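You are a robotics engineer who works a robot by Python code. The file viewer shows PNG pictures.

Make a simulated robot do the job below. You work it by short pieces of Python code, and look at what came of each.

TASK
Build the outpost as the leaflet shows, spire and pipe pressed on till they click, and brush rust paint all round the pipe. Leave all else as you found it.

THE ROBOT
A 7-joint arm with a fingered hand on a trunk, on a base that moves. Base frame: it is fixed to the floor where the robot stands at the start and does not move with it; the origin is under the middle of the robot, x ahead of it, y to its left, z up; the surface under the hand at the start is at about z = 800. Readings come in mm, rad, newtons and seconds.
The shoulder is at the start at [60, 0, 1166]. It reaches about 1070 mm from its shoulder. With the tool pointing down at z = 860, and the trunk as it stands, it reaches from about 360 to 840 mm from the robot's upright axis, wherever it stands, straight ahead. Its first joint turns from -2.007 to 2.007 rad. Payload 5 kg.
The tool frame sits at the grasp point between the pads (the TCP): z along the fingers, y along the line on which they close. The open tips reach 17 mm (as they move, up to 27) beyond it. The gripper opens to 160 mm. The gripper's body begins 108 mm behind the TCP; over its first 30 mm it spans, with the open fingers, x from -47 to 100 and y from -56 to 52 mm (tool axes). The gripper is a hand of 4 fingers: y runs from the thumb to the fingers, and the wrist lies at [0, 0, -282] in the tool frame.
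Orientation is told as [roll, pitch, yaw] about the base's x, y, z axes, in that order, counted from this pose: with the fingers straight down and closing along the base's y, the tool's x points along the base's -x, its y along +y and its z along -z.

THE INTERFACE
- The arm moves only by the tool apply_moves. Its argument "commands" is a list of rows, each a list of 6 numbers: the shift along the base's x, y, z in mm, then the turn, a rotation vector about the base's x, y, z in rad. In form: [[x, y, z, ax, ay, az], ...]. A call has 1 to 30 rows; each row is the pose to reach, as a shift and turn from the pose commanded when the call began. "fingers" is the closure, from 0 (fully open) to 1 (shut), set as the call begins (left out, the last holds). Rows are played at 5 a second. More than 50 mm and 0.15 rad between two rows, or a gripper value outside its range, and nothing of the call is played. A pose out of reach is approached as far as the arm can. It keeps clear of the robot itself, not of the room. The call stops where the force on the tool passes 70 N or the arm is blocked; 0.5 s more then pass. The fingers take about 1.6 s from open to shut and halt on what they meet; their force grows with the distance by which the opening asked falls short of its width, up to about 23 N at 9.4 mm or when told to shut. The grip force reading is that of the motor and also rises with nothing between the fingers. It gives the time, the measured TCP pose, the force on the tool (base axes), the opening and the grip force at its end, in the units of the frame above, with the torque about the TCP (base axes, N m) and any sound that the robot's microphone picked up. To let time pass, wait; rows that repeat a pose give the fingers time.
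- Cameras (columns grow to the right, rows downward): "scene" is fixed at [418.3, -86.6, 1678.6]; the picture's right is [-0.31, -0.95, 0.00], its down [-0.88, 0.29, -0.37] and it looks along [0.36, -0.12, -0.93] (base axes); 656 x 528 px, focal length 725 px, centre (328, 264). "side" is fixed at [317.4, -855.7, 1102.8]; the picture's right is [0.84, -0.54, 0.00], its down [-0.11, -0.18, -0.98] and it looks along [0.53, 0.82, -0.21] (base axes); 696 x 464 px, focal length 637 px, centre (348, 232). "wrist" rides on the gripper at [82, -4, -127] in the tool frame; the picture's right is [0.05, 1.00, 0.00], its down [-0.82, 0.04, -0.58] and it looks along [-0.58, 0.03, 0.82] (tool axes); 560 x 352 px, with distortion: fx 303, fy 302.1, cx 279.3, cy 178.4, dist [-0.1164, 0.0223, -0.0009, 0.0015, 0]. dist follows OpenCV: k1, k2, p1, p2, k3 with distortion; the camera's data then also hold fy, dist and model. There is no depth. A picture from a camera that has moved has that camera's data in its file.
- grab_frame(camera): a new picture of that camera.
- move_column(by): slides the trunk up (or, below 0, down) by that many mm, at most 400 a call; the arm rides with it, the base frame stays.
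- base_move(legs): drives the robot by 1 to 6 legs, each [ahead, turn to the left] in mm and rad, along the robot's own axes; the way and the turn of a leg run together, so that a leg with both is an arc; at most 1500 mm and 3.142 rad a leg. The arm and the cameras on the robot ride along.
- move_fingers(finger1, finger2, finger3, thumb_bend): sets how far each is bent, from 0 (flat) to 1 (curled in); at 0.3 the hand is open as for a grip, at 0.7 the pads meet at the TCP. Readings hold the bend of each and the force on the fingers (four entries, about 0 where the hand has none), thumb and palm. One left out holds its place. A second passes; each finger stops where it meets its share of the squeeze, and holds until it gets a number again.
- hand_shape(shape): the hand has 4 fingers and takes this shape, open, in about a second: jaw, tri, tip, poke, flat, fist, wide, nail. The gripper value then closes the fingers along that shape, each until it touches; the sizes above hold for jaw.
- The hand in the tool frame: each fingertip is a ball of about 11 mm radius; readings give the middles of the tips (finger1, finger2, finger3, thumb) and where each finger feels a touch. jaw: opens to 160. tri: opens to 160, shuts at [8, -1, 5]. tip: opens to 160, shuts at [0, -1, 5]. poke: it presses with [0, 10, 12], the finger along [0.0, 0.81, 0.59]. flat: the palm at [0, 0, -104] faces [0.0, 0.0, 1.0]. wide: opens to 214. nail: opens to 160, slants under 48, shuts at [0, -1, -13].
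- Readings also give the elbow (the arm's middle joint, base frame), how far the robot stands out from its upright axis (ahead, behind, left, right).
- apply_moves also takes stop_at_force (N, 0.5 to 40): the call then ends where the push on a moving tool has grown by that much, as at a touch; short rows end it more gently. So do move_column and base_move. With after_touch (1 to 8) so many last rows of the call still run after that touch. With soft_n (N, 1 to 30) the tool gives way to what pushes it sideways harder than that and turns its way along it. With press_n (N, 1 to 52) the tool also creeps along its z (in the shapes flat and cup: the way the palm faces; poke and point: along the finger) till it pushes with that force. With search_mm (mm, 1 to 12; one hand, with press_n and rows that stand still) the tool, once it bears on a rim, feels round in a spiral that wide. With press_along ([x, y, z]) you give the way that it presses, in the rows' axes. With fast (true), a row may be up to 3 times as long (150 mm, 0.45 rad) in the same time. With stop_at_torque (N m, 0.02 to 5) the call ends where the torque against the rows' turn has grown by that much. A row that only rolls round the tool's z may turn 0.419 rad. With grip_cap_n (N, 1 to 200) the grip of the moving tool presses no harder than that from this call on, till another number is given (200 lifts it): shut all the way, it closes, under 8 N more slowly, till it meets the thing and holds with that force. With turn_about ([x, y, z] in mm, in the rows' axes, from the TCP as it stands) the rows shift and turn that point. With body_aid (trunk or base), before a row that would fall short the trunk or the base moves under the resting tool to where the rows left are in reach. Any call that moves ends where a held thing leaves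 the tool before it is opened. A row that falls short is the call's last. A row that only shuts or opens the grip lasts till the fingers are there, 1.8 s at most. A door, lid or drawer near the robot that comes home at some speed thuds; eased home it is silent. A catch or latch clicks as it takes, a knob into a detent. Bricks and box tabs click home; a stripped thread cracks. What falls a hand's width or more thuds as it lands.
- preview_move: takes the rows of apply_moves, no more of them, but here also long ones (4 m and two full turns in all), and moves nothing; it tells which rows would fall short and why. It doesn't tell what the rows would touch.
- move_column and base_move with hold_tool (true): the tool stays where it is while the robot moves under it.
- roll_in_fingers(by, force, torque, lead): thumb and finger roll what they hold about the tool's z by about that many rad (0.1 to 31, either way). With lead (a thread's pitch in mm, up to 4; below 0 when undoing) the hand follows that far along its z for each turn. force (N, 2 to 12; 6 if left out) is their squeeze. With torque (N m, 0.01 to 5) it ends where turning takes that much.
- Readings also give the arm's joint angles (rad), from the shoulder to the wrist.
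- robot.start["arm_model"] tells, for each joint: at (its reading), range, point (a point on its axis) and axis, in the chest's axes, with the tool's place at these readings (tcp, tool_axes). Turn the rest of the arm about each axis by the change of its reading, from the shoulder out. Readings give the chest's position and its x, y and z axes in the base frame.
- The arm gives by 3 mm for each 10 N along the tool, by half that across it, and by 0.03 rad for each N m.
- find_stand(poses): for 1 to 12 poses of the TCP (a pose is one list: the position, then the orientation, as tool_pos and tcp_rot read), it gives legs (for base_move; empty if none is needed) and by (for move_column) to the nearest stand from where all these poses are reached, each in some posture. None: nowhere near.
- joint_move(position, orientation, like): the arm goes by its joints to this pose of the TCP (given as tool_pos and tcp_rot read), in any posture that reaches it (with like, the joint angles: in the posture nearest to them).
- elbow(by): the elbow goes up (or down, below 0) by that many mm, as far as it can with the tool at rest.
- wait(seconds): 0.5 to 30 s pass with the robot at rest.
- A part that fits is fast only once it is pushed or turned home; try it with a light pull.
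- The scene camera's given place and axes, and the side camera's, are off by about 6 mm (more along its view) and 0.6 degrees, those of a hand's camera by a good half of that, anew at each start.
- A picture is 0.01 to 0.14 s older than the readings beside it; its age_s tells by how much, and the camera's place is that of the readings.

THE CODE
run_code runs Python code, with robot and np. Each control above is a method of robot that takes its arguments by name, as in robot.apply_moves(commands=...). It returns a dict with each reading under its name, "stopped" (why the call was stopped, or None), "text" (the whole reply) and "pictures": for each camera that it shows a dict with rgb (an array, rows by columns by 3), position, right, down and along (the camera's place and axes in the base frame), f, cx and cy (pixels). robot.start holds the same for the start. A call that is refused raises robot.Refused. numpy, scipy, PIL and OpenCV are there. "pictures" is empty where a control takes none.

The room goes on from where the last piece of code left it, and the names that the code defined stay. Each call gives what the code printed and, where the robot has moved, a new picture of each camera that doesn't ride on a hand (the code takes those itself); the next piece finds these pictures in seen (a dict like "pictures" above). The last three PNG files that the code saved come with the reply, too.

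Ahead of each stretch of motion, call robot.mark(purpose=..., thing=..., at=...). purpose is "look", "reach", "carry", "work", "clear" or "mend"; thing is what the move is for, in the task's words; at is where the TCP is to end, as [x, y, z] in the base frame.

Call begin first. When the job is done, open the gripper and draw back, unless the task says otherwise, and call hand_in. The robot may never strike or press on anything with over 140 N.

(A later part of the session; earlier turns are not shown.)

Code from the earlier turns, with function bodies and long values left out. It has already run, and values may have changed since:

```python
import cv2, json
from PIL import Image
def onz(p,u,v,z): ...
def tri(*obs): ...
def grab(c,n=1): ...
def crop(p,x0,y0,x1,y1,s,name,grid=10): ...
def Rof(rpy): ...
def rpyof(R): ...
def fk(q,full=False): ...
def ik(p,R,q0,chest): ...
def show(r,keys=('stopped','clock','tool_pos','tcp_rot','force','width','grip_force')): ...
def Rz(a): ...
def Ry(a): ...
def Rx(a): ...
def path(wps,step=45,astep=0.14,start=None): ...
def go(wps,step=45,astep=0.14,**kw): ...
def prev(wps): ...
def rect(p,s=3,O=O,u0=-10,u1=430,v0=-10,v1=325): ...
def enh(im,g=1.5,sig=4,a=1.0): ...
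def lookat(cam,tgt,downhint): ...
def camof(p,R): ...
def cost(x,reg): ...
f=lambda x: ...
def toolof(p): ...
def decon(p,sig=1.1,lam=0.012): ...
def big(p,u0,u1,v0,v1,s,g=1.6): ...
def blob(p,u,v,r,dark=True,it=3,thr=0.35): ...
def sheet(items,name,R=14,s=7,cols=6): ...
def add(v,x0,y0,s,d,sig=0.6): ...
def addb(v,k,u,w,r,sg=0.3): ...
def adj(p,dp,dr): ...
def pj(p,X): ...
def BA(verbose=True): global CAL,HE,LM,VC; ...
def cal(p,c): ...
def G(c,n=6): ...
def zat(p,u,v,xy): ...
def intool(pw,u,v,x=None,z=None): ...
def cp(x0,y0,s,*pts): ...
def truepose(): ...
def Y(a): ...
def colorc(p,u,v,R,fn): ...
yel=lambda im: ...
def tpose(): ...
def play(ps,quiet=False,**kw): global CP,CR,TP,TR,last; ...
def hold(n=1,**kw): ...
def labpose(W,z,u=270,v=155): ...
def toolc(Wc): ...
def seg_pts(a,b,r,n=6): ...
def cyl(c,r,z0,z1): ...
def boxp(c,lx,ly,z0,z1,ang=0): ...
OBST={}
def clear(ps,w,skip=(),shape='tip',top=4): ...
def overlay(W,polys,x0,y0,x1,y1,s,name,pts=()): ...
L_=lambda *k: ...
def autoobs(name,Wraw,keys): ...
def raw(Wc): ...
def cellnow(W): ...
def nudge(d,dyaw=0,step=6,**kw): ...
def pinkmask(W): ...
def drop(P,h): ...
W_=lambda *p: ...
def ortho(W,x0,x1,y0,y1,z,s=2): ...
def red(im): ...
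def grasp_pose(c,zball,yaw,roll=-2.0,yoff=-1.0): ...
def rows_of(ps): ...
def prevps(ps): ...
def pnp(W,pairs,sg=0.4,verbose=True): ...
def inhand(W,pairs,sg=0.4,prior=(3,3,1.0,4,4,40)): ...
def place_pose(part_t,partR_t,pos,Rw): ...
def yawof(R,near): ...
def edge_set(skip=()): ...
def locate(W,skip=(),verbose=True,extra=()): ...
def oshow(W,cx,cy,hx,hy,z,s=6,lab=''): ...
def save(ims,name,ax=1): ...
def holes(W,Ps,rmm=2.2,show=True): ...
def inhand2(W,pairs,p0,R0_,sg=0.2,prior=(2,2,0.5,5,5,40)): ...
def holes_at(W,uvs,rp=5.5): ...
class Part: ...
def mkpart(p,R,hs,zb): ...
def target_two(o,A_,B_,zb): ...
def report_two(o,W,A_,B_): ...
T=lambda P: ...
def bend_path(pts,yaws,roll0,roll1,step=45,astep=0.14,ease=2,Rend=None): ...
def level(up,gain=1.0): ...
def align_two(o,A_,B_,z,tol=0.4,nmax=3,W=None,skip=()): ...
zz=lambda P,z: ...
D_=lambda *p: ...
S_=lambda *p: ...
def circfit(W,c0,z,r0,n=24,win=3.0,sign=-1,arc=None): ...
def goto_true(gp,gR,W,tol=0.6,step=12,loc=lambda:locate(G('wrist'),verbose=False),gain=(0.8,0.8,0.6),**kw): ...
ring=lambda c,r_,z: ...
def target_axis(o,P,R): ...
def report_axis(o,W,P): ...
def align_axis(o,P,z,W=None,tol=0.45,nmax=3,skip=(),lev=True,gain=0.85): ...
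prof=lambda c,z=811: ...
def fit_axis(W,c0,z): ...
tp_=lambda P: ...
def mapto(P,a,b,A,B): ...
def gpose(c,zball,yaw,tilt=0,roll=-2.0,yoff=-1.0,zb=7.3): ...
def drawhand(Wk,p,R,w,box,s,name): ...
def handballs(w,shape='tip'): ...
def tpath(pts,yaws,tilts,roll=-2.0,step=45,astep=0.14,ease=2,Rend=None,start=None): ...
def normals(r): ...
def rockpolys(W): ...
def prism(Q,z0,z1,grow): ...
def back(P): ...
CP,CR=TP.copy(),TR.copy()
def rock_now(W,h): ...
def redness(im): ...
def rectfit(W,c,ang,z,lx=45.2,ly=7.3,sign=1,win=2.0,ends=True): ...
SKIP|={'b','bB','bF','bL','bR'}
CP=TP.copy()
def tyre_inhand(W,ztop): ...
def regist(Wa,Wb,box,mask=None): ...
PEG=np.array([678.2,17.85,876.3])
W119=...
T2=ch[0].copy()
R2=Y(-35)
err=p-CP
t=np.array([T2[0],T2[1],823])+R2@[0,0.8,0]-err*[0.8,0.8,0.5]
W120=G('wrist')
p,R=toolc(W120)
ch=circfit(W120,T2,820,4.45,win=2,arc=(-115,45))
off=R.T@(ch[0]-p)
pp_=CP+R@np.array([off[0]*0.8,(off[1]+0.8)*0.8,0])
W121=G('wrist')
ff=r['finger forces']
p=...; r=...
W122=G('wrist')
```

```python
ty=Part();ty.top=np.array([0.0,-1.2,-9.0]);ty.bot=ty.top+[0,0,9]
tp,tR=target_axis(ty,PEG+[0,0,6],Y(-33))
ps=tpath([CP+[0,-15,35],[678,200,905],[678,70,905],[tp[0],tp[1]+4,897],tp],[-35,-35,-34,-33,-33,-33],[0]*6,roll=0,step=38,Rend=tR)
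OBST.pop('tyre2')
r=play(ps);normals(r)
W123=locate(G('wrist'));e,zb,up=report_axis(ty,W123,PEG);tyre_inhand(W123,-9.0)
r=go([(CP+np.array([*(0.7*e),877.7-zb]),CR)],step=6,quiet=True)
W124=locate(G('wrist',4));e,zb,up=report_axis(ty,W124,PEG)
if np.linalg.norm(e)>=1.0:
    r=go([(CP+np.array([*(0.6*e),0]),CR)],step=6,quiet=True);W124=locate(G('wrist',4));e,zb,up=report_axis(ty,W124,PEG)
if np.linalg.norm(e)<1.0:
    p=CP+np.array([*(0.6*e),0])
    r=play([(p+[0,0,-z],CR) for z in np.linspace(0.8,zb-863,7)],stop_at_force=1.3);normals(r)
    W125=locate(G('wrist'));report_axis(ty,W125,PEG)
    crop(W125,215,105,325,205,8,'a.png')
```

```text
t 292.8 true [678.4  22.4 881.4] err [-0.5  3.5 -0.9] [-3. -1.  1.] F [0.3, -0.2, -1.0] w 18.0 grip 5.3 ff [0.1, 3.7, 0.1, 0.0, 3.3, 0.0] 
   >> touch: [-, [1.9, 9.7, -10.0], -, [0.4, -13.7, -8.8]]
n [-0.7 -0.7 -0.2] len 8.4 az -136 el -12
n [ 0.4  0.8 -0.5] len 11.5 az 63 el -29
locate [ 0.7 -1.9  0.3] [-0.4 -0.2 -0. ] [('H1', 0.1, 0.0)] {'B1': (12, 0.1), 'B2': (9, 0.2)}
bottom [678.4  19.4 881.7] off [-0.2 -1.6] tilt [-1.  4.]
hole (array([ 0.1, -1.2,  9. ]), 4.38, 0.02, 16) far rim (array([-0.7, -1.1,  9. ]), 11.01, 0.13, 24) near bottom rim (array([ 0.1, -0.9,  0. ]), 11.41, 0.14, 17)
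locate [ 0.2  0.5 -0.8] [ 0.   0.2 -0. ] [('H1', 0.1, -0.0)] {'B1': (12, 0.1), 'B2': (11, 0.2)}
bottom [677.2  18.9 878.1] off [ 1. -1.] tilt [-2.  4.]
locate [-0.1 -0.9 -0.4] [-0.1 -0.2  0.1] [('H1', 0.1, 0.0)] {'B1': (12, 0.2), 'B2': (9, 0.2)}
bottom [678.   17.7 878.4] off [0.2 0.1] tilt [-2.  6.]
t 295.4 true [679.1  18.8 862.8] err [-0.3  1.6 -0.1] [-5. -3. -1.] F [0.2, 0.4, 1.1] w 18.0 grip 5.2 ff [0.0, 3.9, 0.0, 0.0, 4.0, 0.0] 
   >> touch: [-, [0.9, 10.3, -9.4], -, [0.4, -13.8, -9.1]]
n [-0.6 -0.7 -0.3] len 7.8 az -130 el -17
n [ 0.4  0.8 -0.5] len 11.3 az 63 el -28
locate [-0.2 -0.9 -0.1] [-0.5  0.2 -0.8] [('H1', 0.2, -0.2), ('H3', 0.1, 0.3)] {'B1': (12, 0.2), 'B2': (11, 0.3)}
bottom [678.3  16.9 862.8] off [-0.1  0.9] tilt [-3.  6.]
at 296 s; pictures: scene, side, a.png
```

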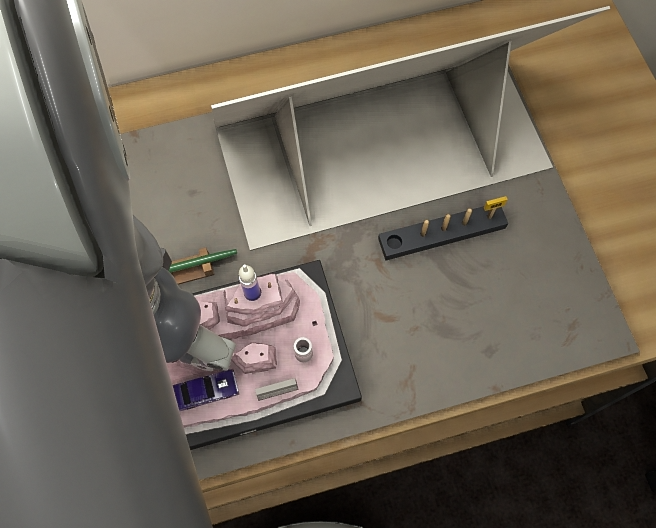

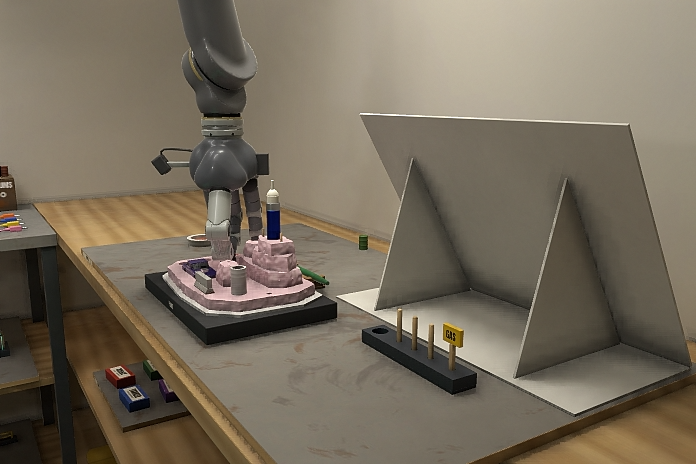

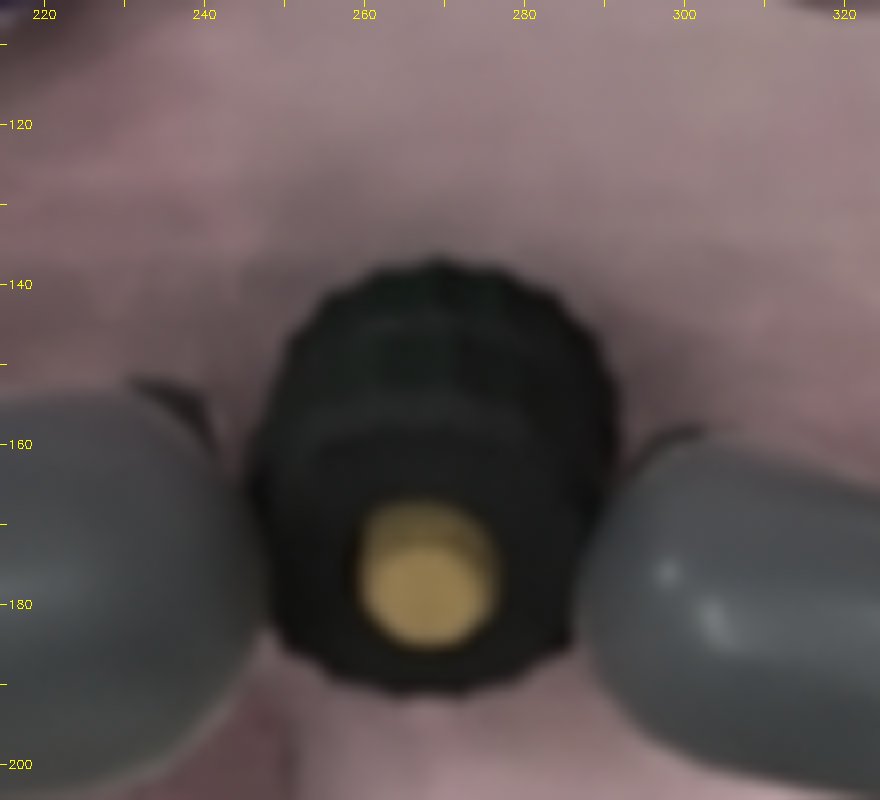

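```python
robot.mark(purpose='clear',thing='second tyre',at=[682,30,910])
r=hold(1,fingers=0.79)
r=go([(CP+[0,0,12],CR),(CP+[4,14,47],CR)],step=25,quiet=True)
OBST['peg']=np.vstack([cyl(PEG,11.7,853,871),cyl(PEG,4,871,876.3)])
D=G('side',12);overlay(D,[ring(PEG,11.3,870.7),ring(PEG,3.9,876.3)],205,235,250,275,16,'d.png')
r=robot.hand_shape(shape='tip')
RED=np.array([737.2,115.1,835.7])
gp,gR=gpose(RED,832,-88,0,roll=-1.5,yoff=-1.0);hp=gp+[0,0,36]
ps=tpath([[715,90,915],[735,113,895],hp],[-33,-65,-86,-88],[0]*4,roll=-1.5,astep=0.11)
clear(ps[:4],150,top=4);clear(ps[4:],80,top=4);print(len(ps))
robot.mark(purpose='reach',thing='red barrel',at=[float(a) for a in gp])
if prevps(ps):
    r=play(ps,fingers=0.8)
    W126=locate(G('wrist'));Image.fromarray(cv2.resize(W126['rgb'],None,fx=2,fy=2,interpolation=cv2.INTER_CUBIC)).save('w.png')
    def chan(W,f):
        V=dict(W);a=np.clip(f(W['rgb'].astype('f8')),0,255);V['rgb']=np.stack([a]*3,2);return V
    redf=lambda im:im[...,0]-im[...,1]*0.6
    cr=circfit(chan(W126,redf),RED,835.7,8.3,win=2,sign=1);print(cr)
    overlay(W126,[ring(cr[0],cr[1],835.7),ring(cr[0],cr[1],811)],235,90,310,165,10,'a.png')
```

```text
t 297.0 true [679.2  18.9 862.3] err [-0.2  1.7 -0.6] [-5. -3. -1.] F [0.2, 0.1, 0.1] w 33.8 grip 0.0 ff [0.0, 0.0, 0.0, 0.1, 0.0, 0.0] 
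   >> mean force: [0.17, -0.13, 0.45]
clearance [('rockL', 22.1), ('car', 27.6), ('slab2', 33.0), ('slab3', 33.6)]
clearance [('foam', 28.8), ('peg', 34.3), ('brush', 38.3), ('red', 42.6)]
11
every row is in reach
t 301.7 true [737.  117.5 874.5] err [-1.   2.4 -0.8] [-1.  3. -3.] F [0.4, -0.1, -0.8] w 35.2 grip 0.8 ff [0.1, 0.0, 0.0, 0.0, 0.1, 0.0] 
locate [ 1.2 -0.  -0.2] [ 0.   0.3 -0. ] [('H2', 0.1, 0.0), ('H3', -0.0, -0.0)] {}
(array([737.3, 115. , 835.7]), 8.69, 0.23, 24)
at 302 s; pictures: scene, side, d.png, w.png, a.png
```

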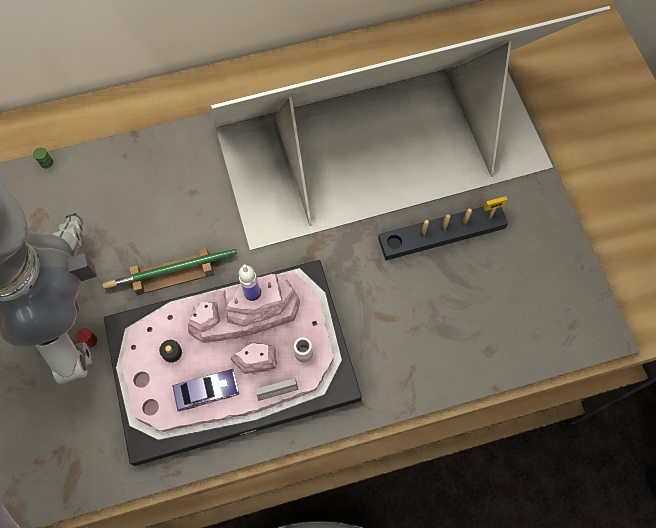

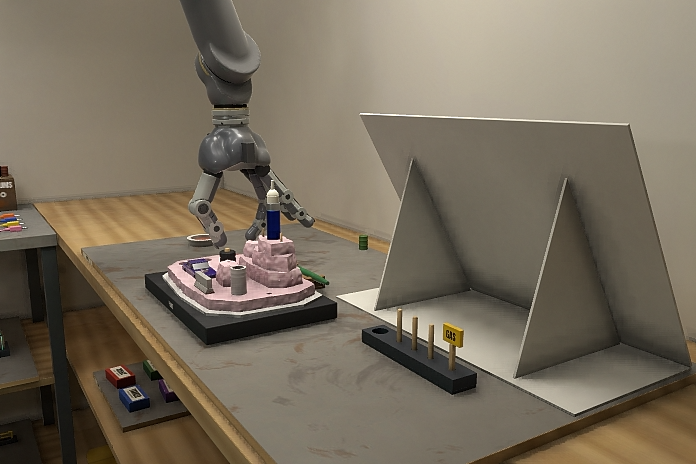

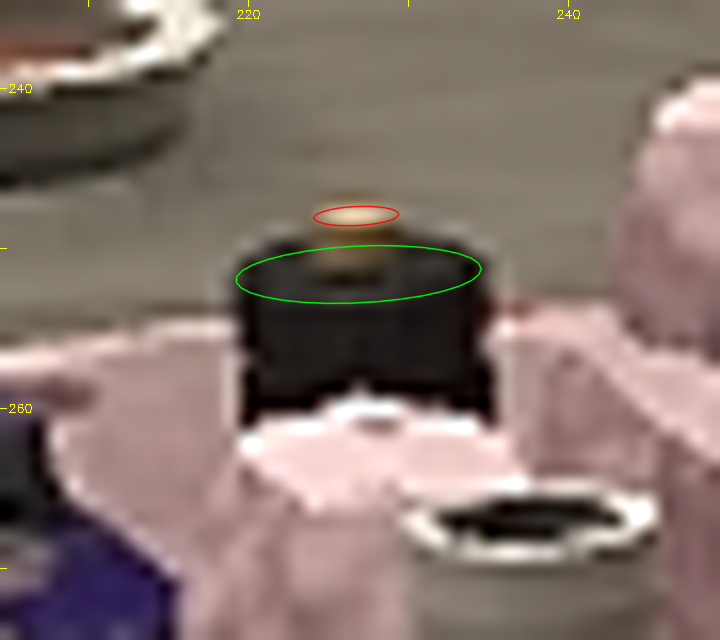

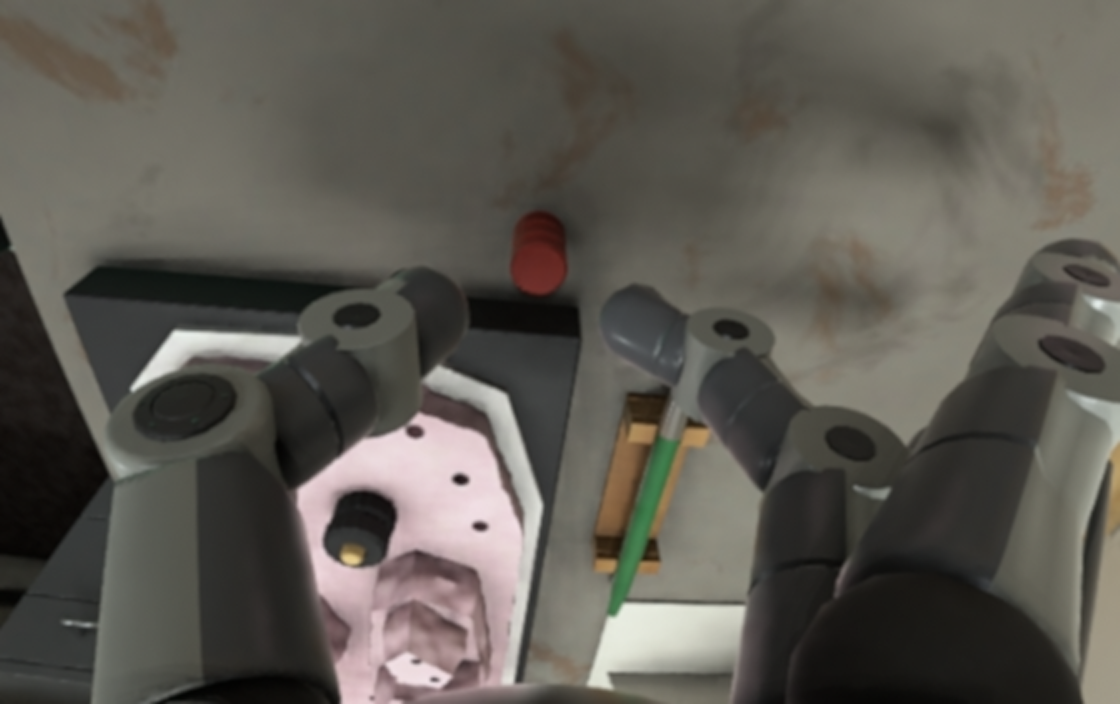

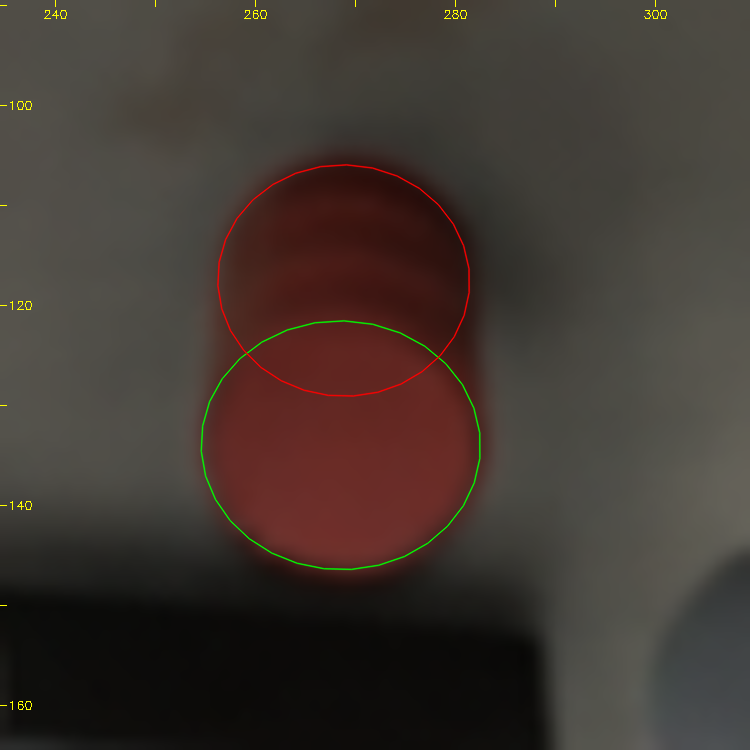

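```python
RED=cr[0].copy()
gp,gR=gpose(RED,831.5,-88,0,roll=-1.5,yoff=-0.6)
err=toolc(W126)[0]-CP
r=go([(gp-err*[0.8,0.7,0.6],gR)],step=12)
W127=locate(G('wrist'));cr=circfit(chan(W127,redf),RED,835.7,8.6,win=2,sign=1);p,R=toolc(W127);off=R.T@(np.r_[cr[0][:2],831]-p);print(cr,off)
if abs(off[0])>1.0 or abs(off[1]+0.6)>1.8:
    nudge(R@np.array([off[0],off[1]+0.6,0])*0.65,quiet=True);W127=locate(G('wrist'));cr=circfit(chan(W127,redf),RED,835.7,8.6,win=2,sign=1);p,R=toolc(W127);off=R.T@(np.r_[cr[0][:2],831]-p);print(cr,off)
r=hold(1,fingers=1.0,grip_cap_n=7);normals(r)
W128=locate(G('wrist'));c128=circfit(chan(W128,redf),RED,835.7,8.6,win=2.5,sign=1);print(c128)
print(circfit(chan(W127,redf),RED,811,8.6,win=2,sign=1,arc=(20,160)),circfit(chan(W128,redf),RED,811,8.6,win=2,sign=1,arc=(20,160)))
save([crop(W127,220,110,330,210,6,'a.png'),crop(W128,220,110,330,210,6,'a.png')],'a.png')
```

```text
t 302.8 true [737.  115.1 838.4] err [-0.6  1.8 -1. ] [-1.  3. -1.] F [0.8, 0.7, 0.4] w 32.9 grip 0.1 ff [0.1, 0.1, 0.1, 0.0, 0.1, 0.1] 
locate [0.1 0.3 0.4] [-0.1  0.1 -0.2] [('H1', -0.2, -0.0), ('H2', 0.1, 0.0), ('H3', 0.1, -0.0)] {}
(array([737.3, 114.9, 835.7]), 9.01, 0.15, 24) [-0.5  0.1  7.9]
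t 304.1 true [737.2 114.8 838.5] err [-0.4  1.5 -0.9] [-1.  3. -1.] F [0.5, -0.5, -0.3] w 14.7 grip 6.1 ff [0.0, 3.7, 0.1, 0.1, 3.8, 0.1] 
   >> mean force: [0.16, -0.24, -0.08]
   >> touch: [-, [1.2, 9.0, 6.1], -, [1.9, -8.0, 3.4]]
n [-1.   0.1  0. ] len 10.3 az 177 el 1
n [1.  0.2 0.1] len 11.5 az 14 el 4
locate [0.1 0.5 0.9] [ 0.  -0.2 -0.5] [('H1', -0.0, -0.0), ('H2', 0.0, -0.0), ('H3', 0.1, -0.1)] {'B2': (6, -0.1)}
(array([739.1, 115.2, 835.7]), 8.9, 0.22, 24)
(array([737.4, 115.9, 811. ]), 8.97, 0.04, 21) (array([738. , 118.2, 811. ]), 6.74, 0.19, 21)
at 304 s; pictures: scene, side, a.png
```

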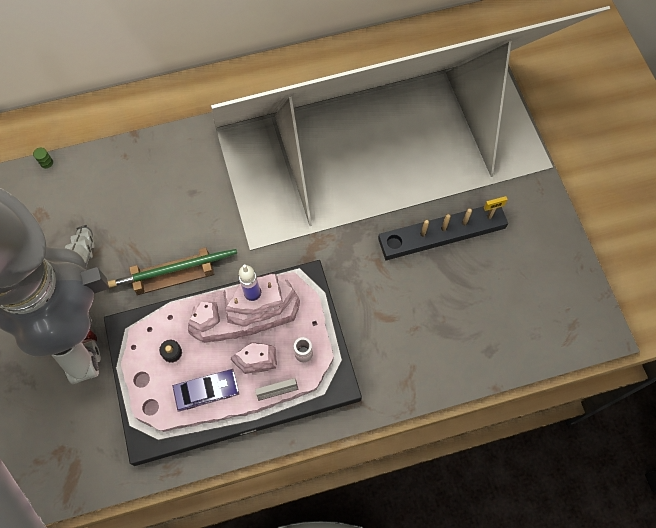

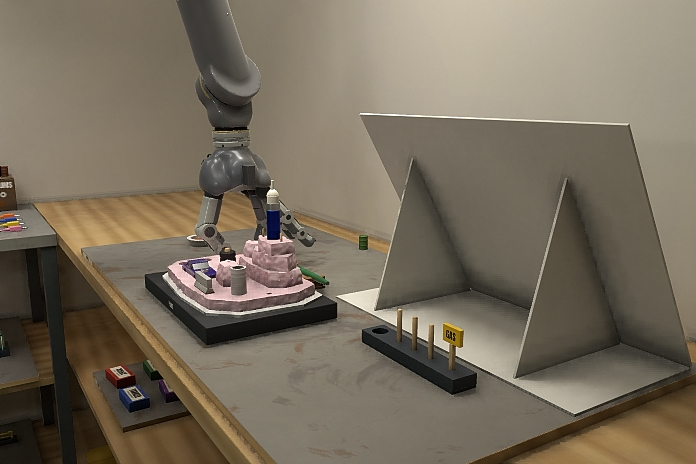

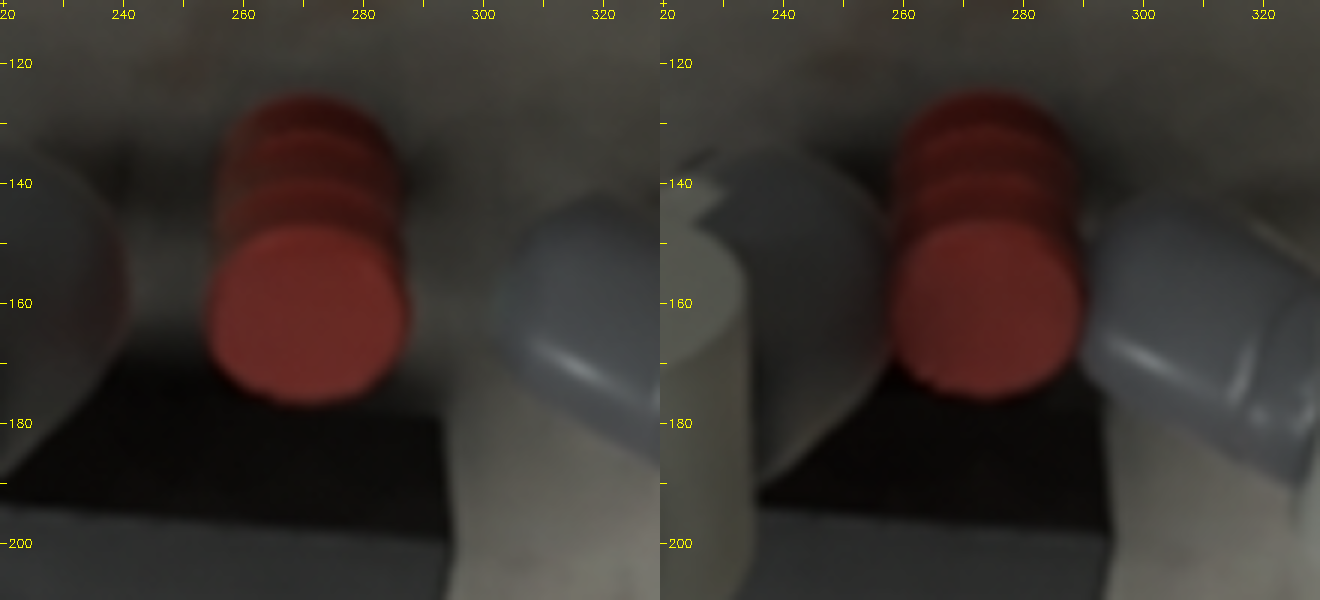

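```python
p,R=toolc(W128);rb=Part();c=np.array([739.0,115.6]);rb.top=R.T@(np.r_[c,835.7]-p);rb.bot=R.T@(np.r_[c,811]-p);print(rb.top,rb.bot)
B2=LM['B2'].copy()
tp,tR=target_axis(rb,B2+[0,0,6],Rz(13)@CR)
robot.mark(purpose='carry',thing='red barrel',at=[float(a) for a in tp-[0,0,13]])
ps=tpath([CP+[-2,0,40],[690,95,905],[630,58,902],tp],[-88,-88,-82,-75,-75],[0]*5,roll=-1.5,step=33,Rend=tR)
OBST.pop('red');clear(ps,16,top=4);clear([(tp-[0,0,14],tR)],28,top=4)
if prevps(ps):
    r=play(ps);normals(r)
    W129=locate(G('wrist'),skip=('B2',));report_axis(rb,W129,B2)
    def barrelpolys(W,o,H):
        p,R=toolc(W);b=p+R@o.bot;t=p+R@o.top;return [ring(H,9.1,852.7),ring(b,8.6,b[2]),ring(t,8.6,t[2])]
    overlay(W129,barrelpolys(W129,rb,B2),235,105,315,190,10,'a.png')
    D=G('side',12);overlay(D,barrelpolys(W129,rb,B2),165,230,205,272,18,'d.png')
    Image.fromarray(cv2.resize(W129['rgb'],None,fx=2,fy=2,interpolation=cv2.INTER_CUBIC)).save('w.png')
```

```text
[0.2 1.7 3.8] [ 0.2  1.2 28.5]
clearance [('foam', 17.3), ('car', 20.5), ('brush', 22.1), ('peg', 30.0)]
clearance [('foam', 3.1), ('car', 14.2), ('peg', 27.6), ('cell', 32.3)]
every row is in reach
t 306.2 true [622.1  55.  886.9] err [-1.3  0.2 -0.3] [-0.  1. -4.] F [0.2, -0.6, -0.7] w 14.5 grip 7.3 ff [0.0, 6.4, 0.0, 0.0, 6.4, 0.1] 
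   >> touch: [-, [1.5, 9.3, 6.1], -, [1.6, -7.7, 4.0]]
n [-1.  -0.1 -0. ] len 8.8 az -176 el -1
n [ 0.9  0.4 -0. ] len 10.0 az 24 el 0
locate [ 0.   1.3 -0.8] [ 0.3  0.3 -0.5] [('H1', 0.1, -0.3), ('Q', 0.0, 0.0)] {'B1': (5, 0.3)}
bottom [623.8  57.  857.6] off [ 1.3 -1.6] tilt [ 2. -0.]
at 306 s; pictures: scene, side, a.png, d.png, w.png
```

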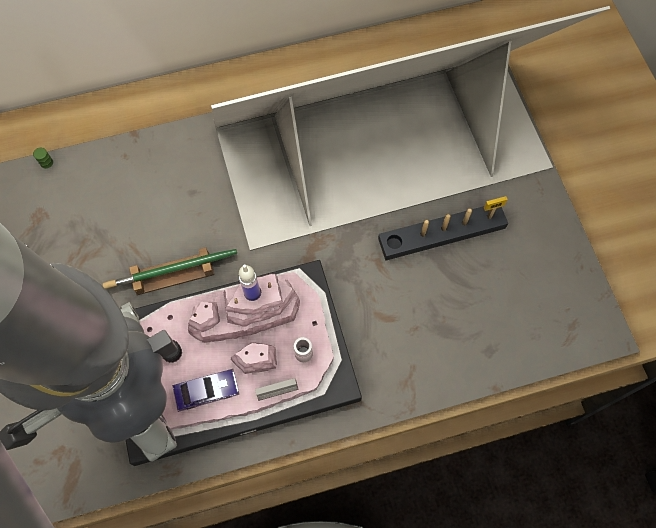

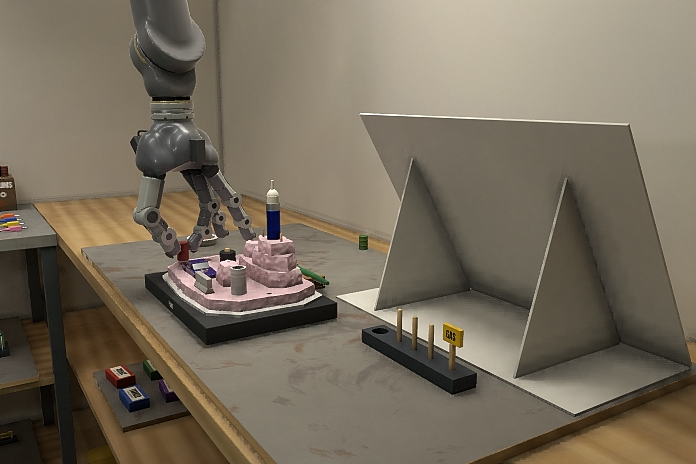

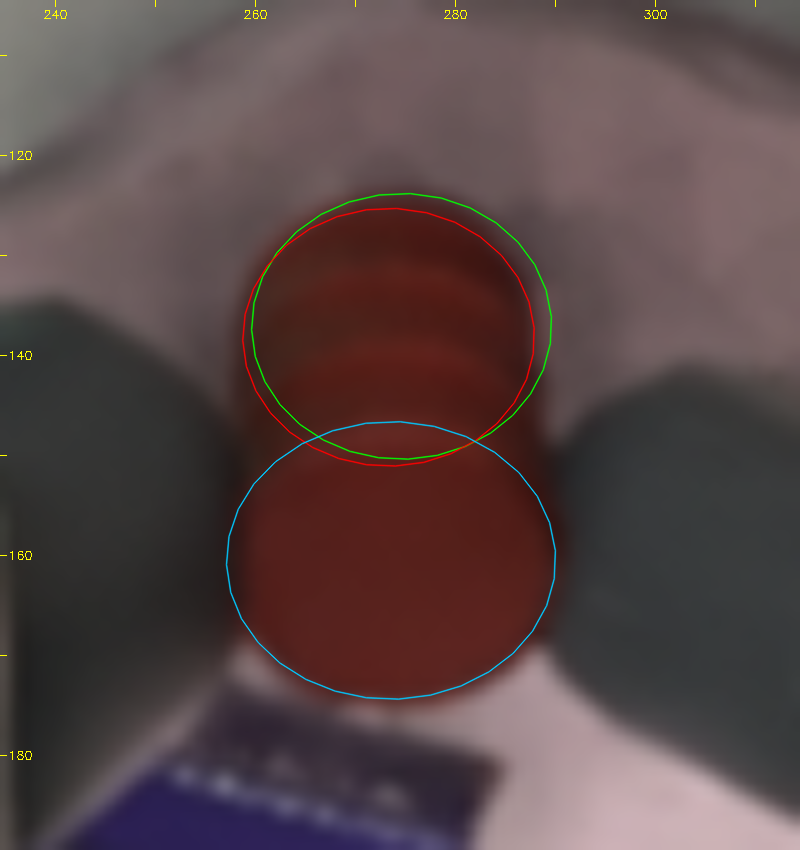

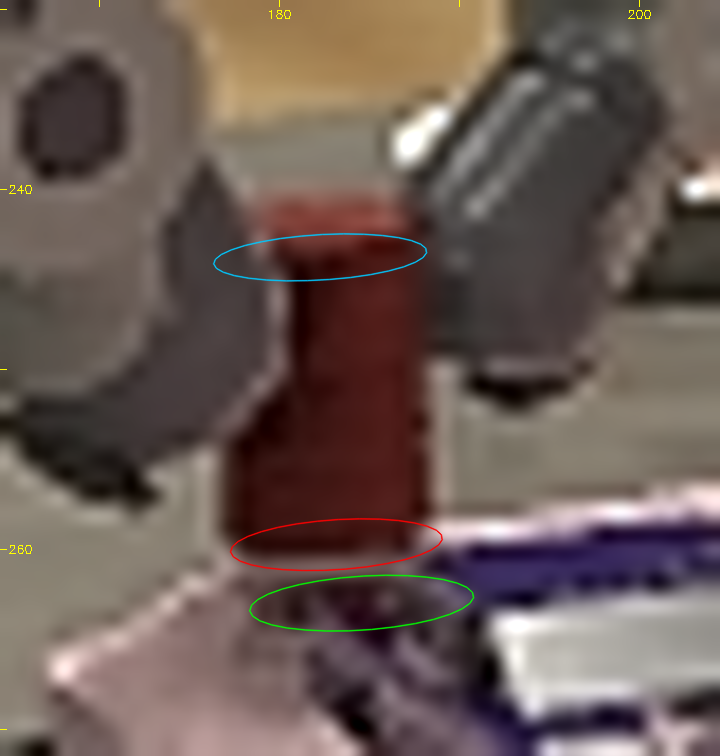

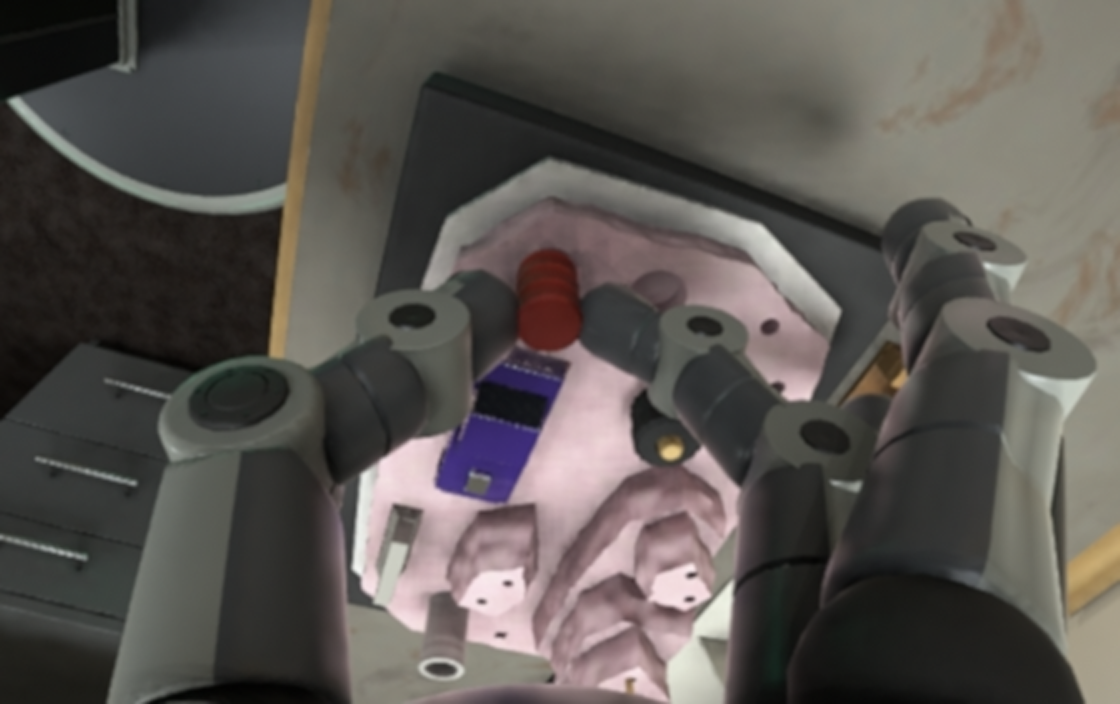

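```python
p,R=toolc(W129);b=p+R@rb.bot;d=W129['position']-b;d/=d[2];sh=R.T@(d*1.5);rb.bot=rb.bot+sh+[0.3,-0.1,0];rb.top=rb.top+sh*1.4
e,zb,up=report_axis(rb,W129,B2)
r=go([(CP+np.array([*(0.8*e),854.8-zb]),CR)],step=6,quiet=True)
W130=locate(G('wrist'),skip=('B2',));e,zb,up=report_axis(rb,W130,B2)
overlay(W130,barrelpolys(W130,rb,B2),245,110,305,160,12,'a.png');save([np.array(Image.open('a.png')),crop(W130,245,110,305,160,12,'b.png')],'a.png')
D=G('side',12);overlay(D,barrelpolys(W130,rb,B2),165,230,205,272,18,'d.png')
```

```text
bottom [623.4  58.  859.1] off [ 1.8 -2.6] tilt [4. 2.]
locate [-0.6  0.4 -0.2] [-0.4  0.1 -2.1] [('H1', -0.0, -0.5), ('Q', 0.1, 0.2)] {'B1': (5, 0.2)}
bottom [625.1  56.8 855. ] off [ 0.1 -1.4] tilt [ 4. -0.]
at 307 s; pictures: scene, side, b.png, a.png, d.png
```

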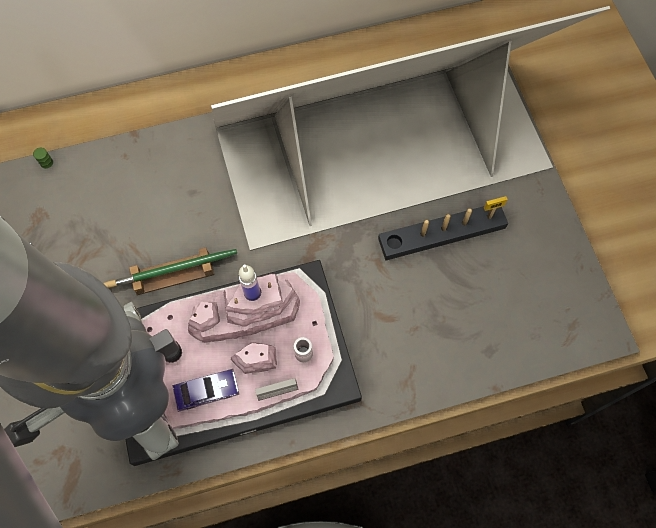

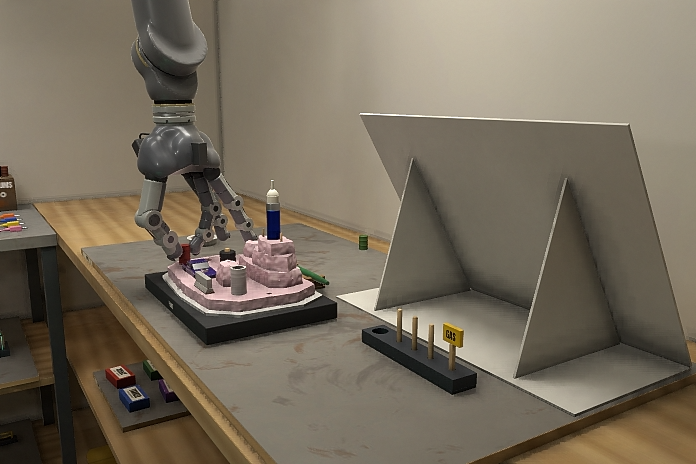

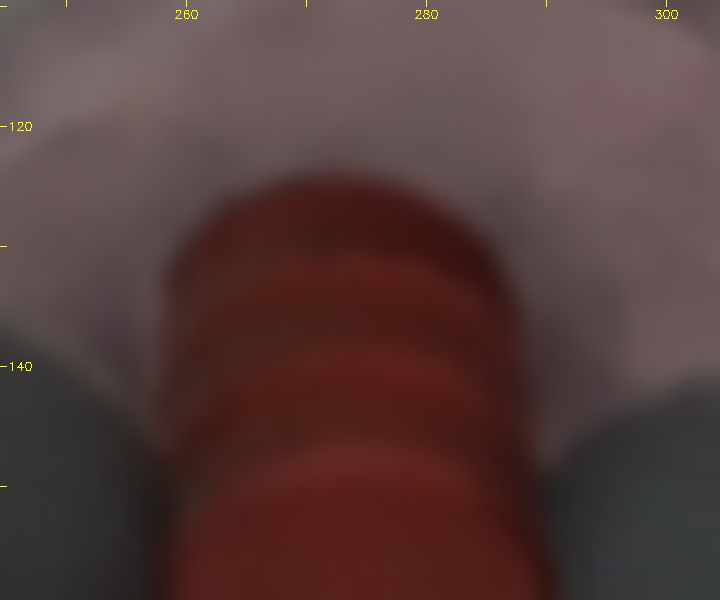

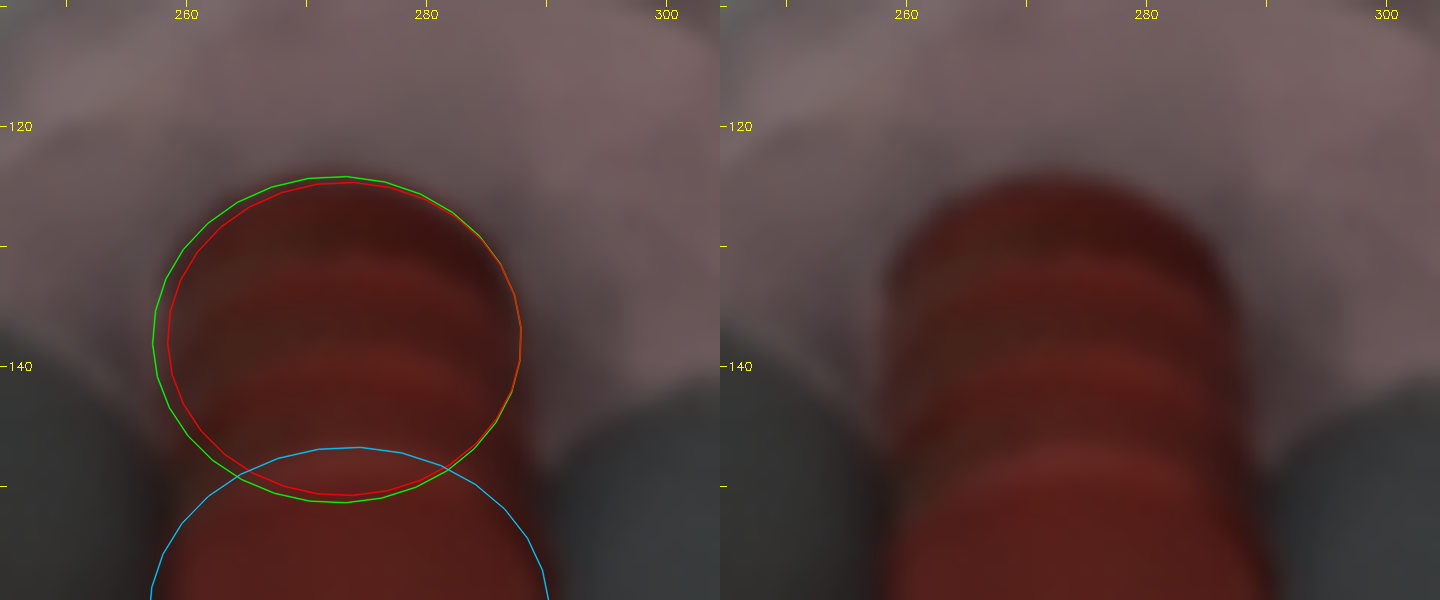

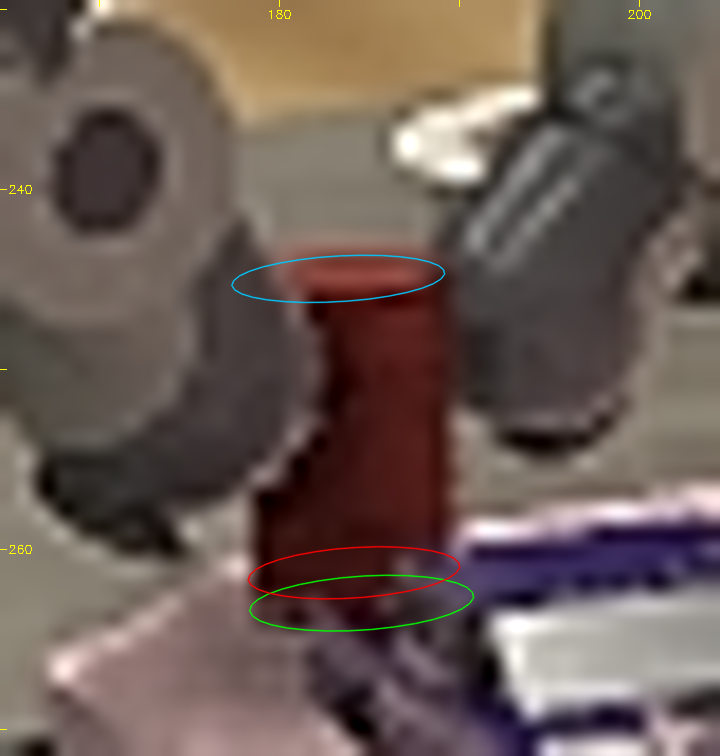

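```python
r=go([(CP+[0.15,-1.1,-0.6],CR)],quiet=True)
W131=locate(G('wrist',4),skip=('B2',));e,zb,up=report_axis(rb,W131,B2)
im1=crop(W131,245,110,305,160,10,'a.png')
p=CP+np.array([*(0.55*e),0])
r=play([(p+[0,0,-z],CR) for z in (0.6,2,3.5,5,6.5,8,9.5,11,12.5)],stop_at_force=1.5);normals(r)
W132=locate(G('wrist'),skip=('B2',));e,zb,up=report_axis(rb,W132,B2)
save([im1,crop(W132,245,110,305,160,10,'b.png')],'a.png')
D=G('side',12);overlay(D,barrelpolys(W132,rb,B2),165,230,205,272,18,'d.png')
```

```text
locate [-0.6 -0.8 -0.6] [-0.3  0.  -1.1] [('H1', -0.0, -0.3), ('Q', 0.1, 0.1)] {'B1': (7, 0.2)}
bottom [624.9  54.9 854.6] off [0.3 0.5] tilt [2. 2.]
t 309.4 true [623.1  53.  873.4] err [-2.1  1.1  0. ] [-0.  1. -4.] F [0.2, 0.0, 1.3] w 14.5 grip 7.1 ff [0.0, 6.4, 0.0, 0.0, 7.1, 0.0] STOP stopped in row 8: the force on the tool changed by as much as was aske
   >> touch: [-, [1.5, 9.6, 6.2], -, [2.3, -8.8, 4.7]]
n [-1.  -0.1 -0. ] len 8.6 az -176 el -1
n [ 0.9  0.5 -0.1] len 9.2 az 30 el -5
locate [ 0.6  1.2 -0.2] [ 0.2  0.1 -0.2] [('H1', 0.1, -0.3), ('Q', -0.0, 0.0)] {'B1': (4, 0.3)}
bottom [624.9  55.9 846.3] off [ 0.3 -0.4] tilt [4. 2.]
at 309 s; pictures: scene, side, b.png, a.png, d.png
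```

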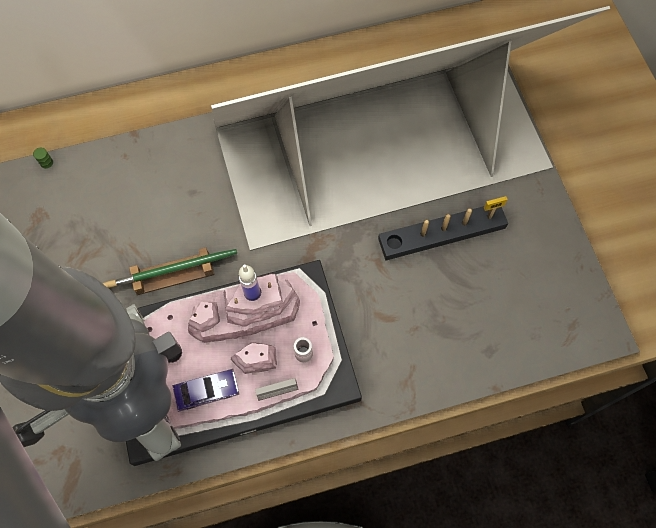

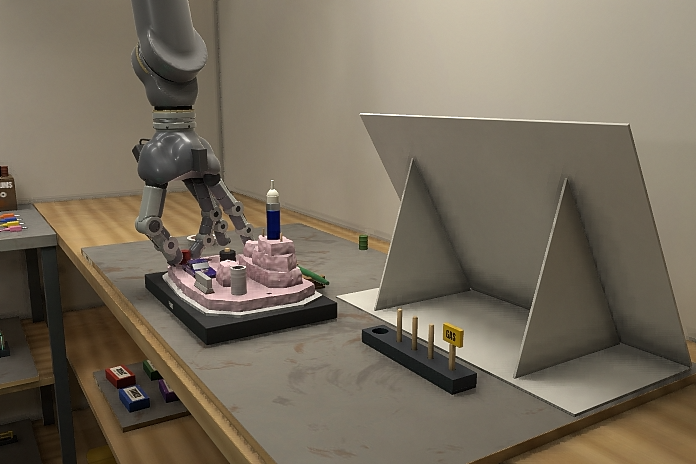

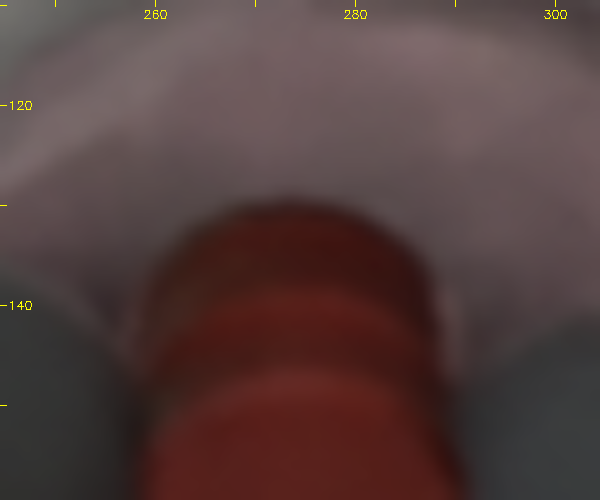

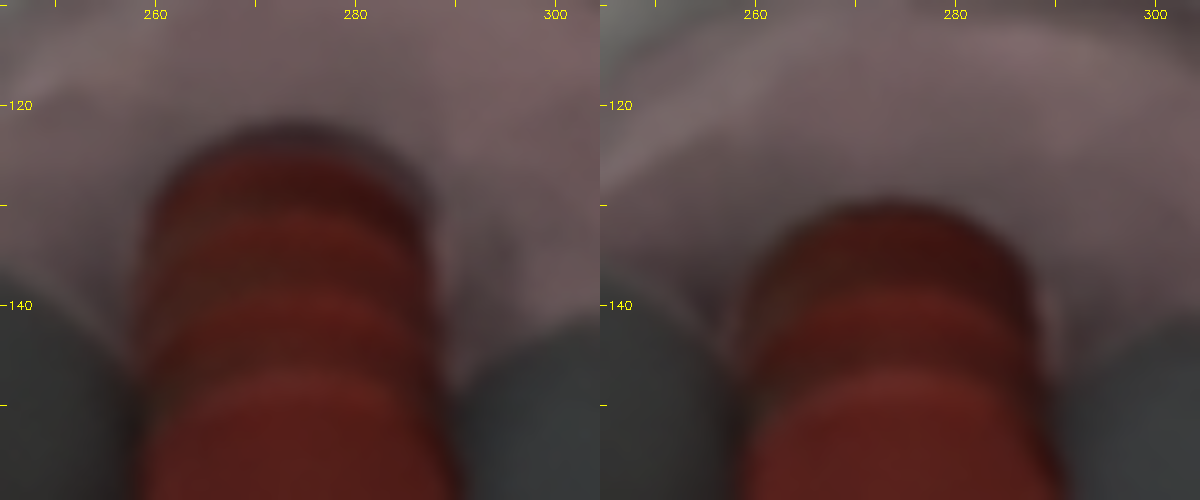

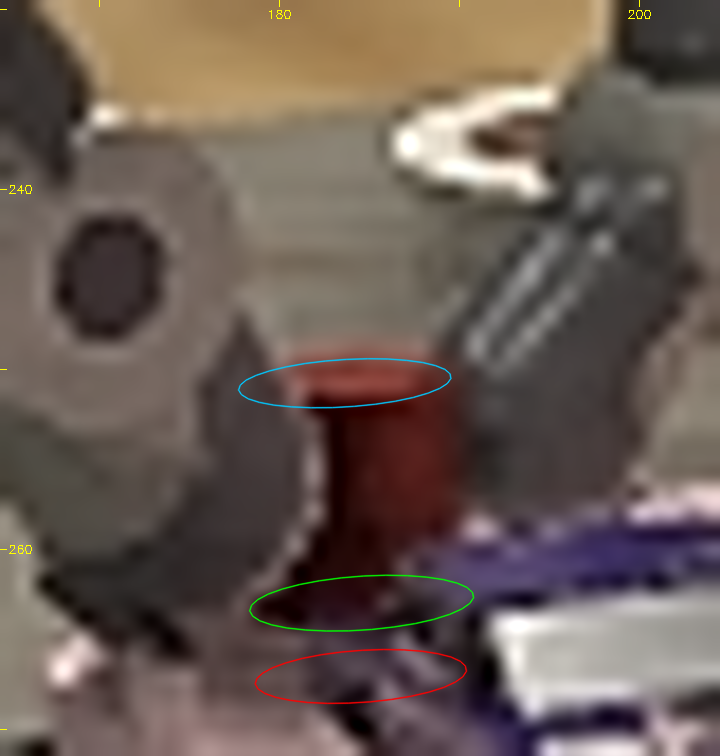

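```python
robot.mark(purpose='clear',thing='red barrel',at=[625,57,905])
r=hold(1,fingers=0.8)
SKIP|={'B2'}
W133=locate(G('wrist'));print(circfit(chan(W133,redf),B2,868,8.8,win=3,sign=1,arc=(180,360)))
crop(W133,220,110,330,210,6,'b.png')
OBST['red']=cyl(B2,8.8,853,871)
GRN=np.array([1001.4,125.2,836.5])
for tl in (-4,-6,-8):
    gp,gR=gpose(GRN,832,9,tl,roll=-1.5,yoff=0);print(tl,end=' ');ok=prevps([(gp+[0,0,36],gR),(gp+[3,0,0],gR)])
    if ok:break
hp=gp+[0,0,36]
ps0=path([(CP+[0,0,12],CR),(CP+[2,2,32],CR)],step=20)
ps=tpath([[720,90,925],[930,120,905],hp],[-75,-55,2,9],[0,0,tl,tl],roll=-1.5,ease=1,start=ps0[-1])
clear(ps,32,top=4)
if ok and prevps(ps0+ps):
    play(ps0,quiet=True)
    robot.mark(purpose='reach',thing='green barrel',at=[float(a) for a in gp])
    r=play(ps)
    W134=G('wrist');Image.fromarray(cv2.resize(W134['rgb'],None,fx=2,fy=2,interpolation=cv2.INTER_CUBIC)).save('w.png')
    grnf=lambda im:(im[...,1]-0.5*im[...,0]-0.4*im[...,2])*4
    cg=circfit(chan(W134,grnf),GRN,836.5,8.7,win=3,sign=1);print(cg)
    overlay(W134,[ring(cg[0],cg[1],836.5),ring(cg[0],cg[1],811)],235,90,310,165,10,'a.png')
```

```text
t 310.9 true [623.   53.  873.4] err [-2.2  1.2 -0. ] [-0.  0. -4.] F [-0.5, -0.8, 0.1] w 33.2 grip 0.0 ff [0.0, 0.1, 0.0, 0.0, 0.0, 0.0] 
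   >> mean force: [-0.02, -0.15, 0.32]
locate [ 0.7  0.7 -0.4] [0.5 0.  0.4] [('Q', -0.1, -0.1)] {'B1': (3, 0.0)}
(array([625.4,  55.8, 868. ]), 7.74, 0.06, 23)
-4 every row is in reach
clearance [('red', 22.7), ('green', 27.5), ('foam', 41.1), ('car', 41.1)]
every row is in reach
t 315.1 true [999.7 127.5 875.6] err [-1.2  2.6  0.3] [ 2.  2. -1.] F [-0.3, 0.5, -0.7] w 32.3 grip 0.1 ff [0.0, 0.0, 0.1, 0.0, 0.0, 0.0] 
(array([1001.5,  127.5,  836.5]), 8.96, 0.12, 24)
at 315 s; pictures: scene, side, b.png, w.png, a.png
```

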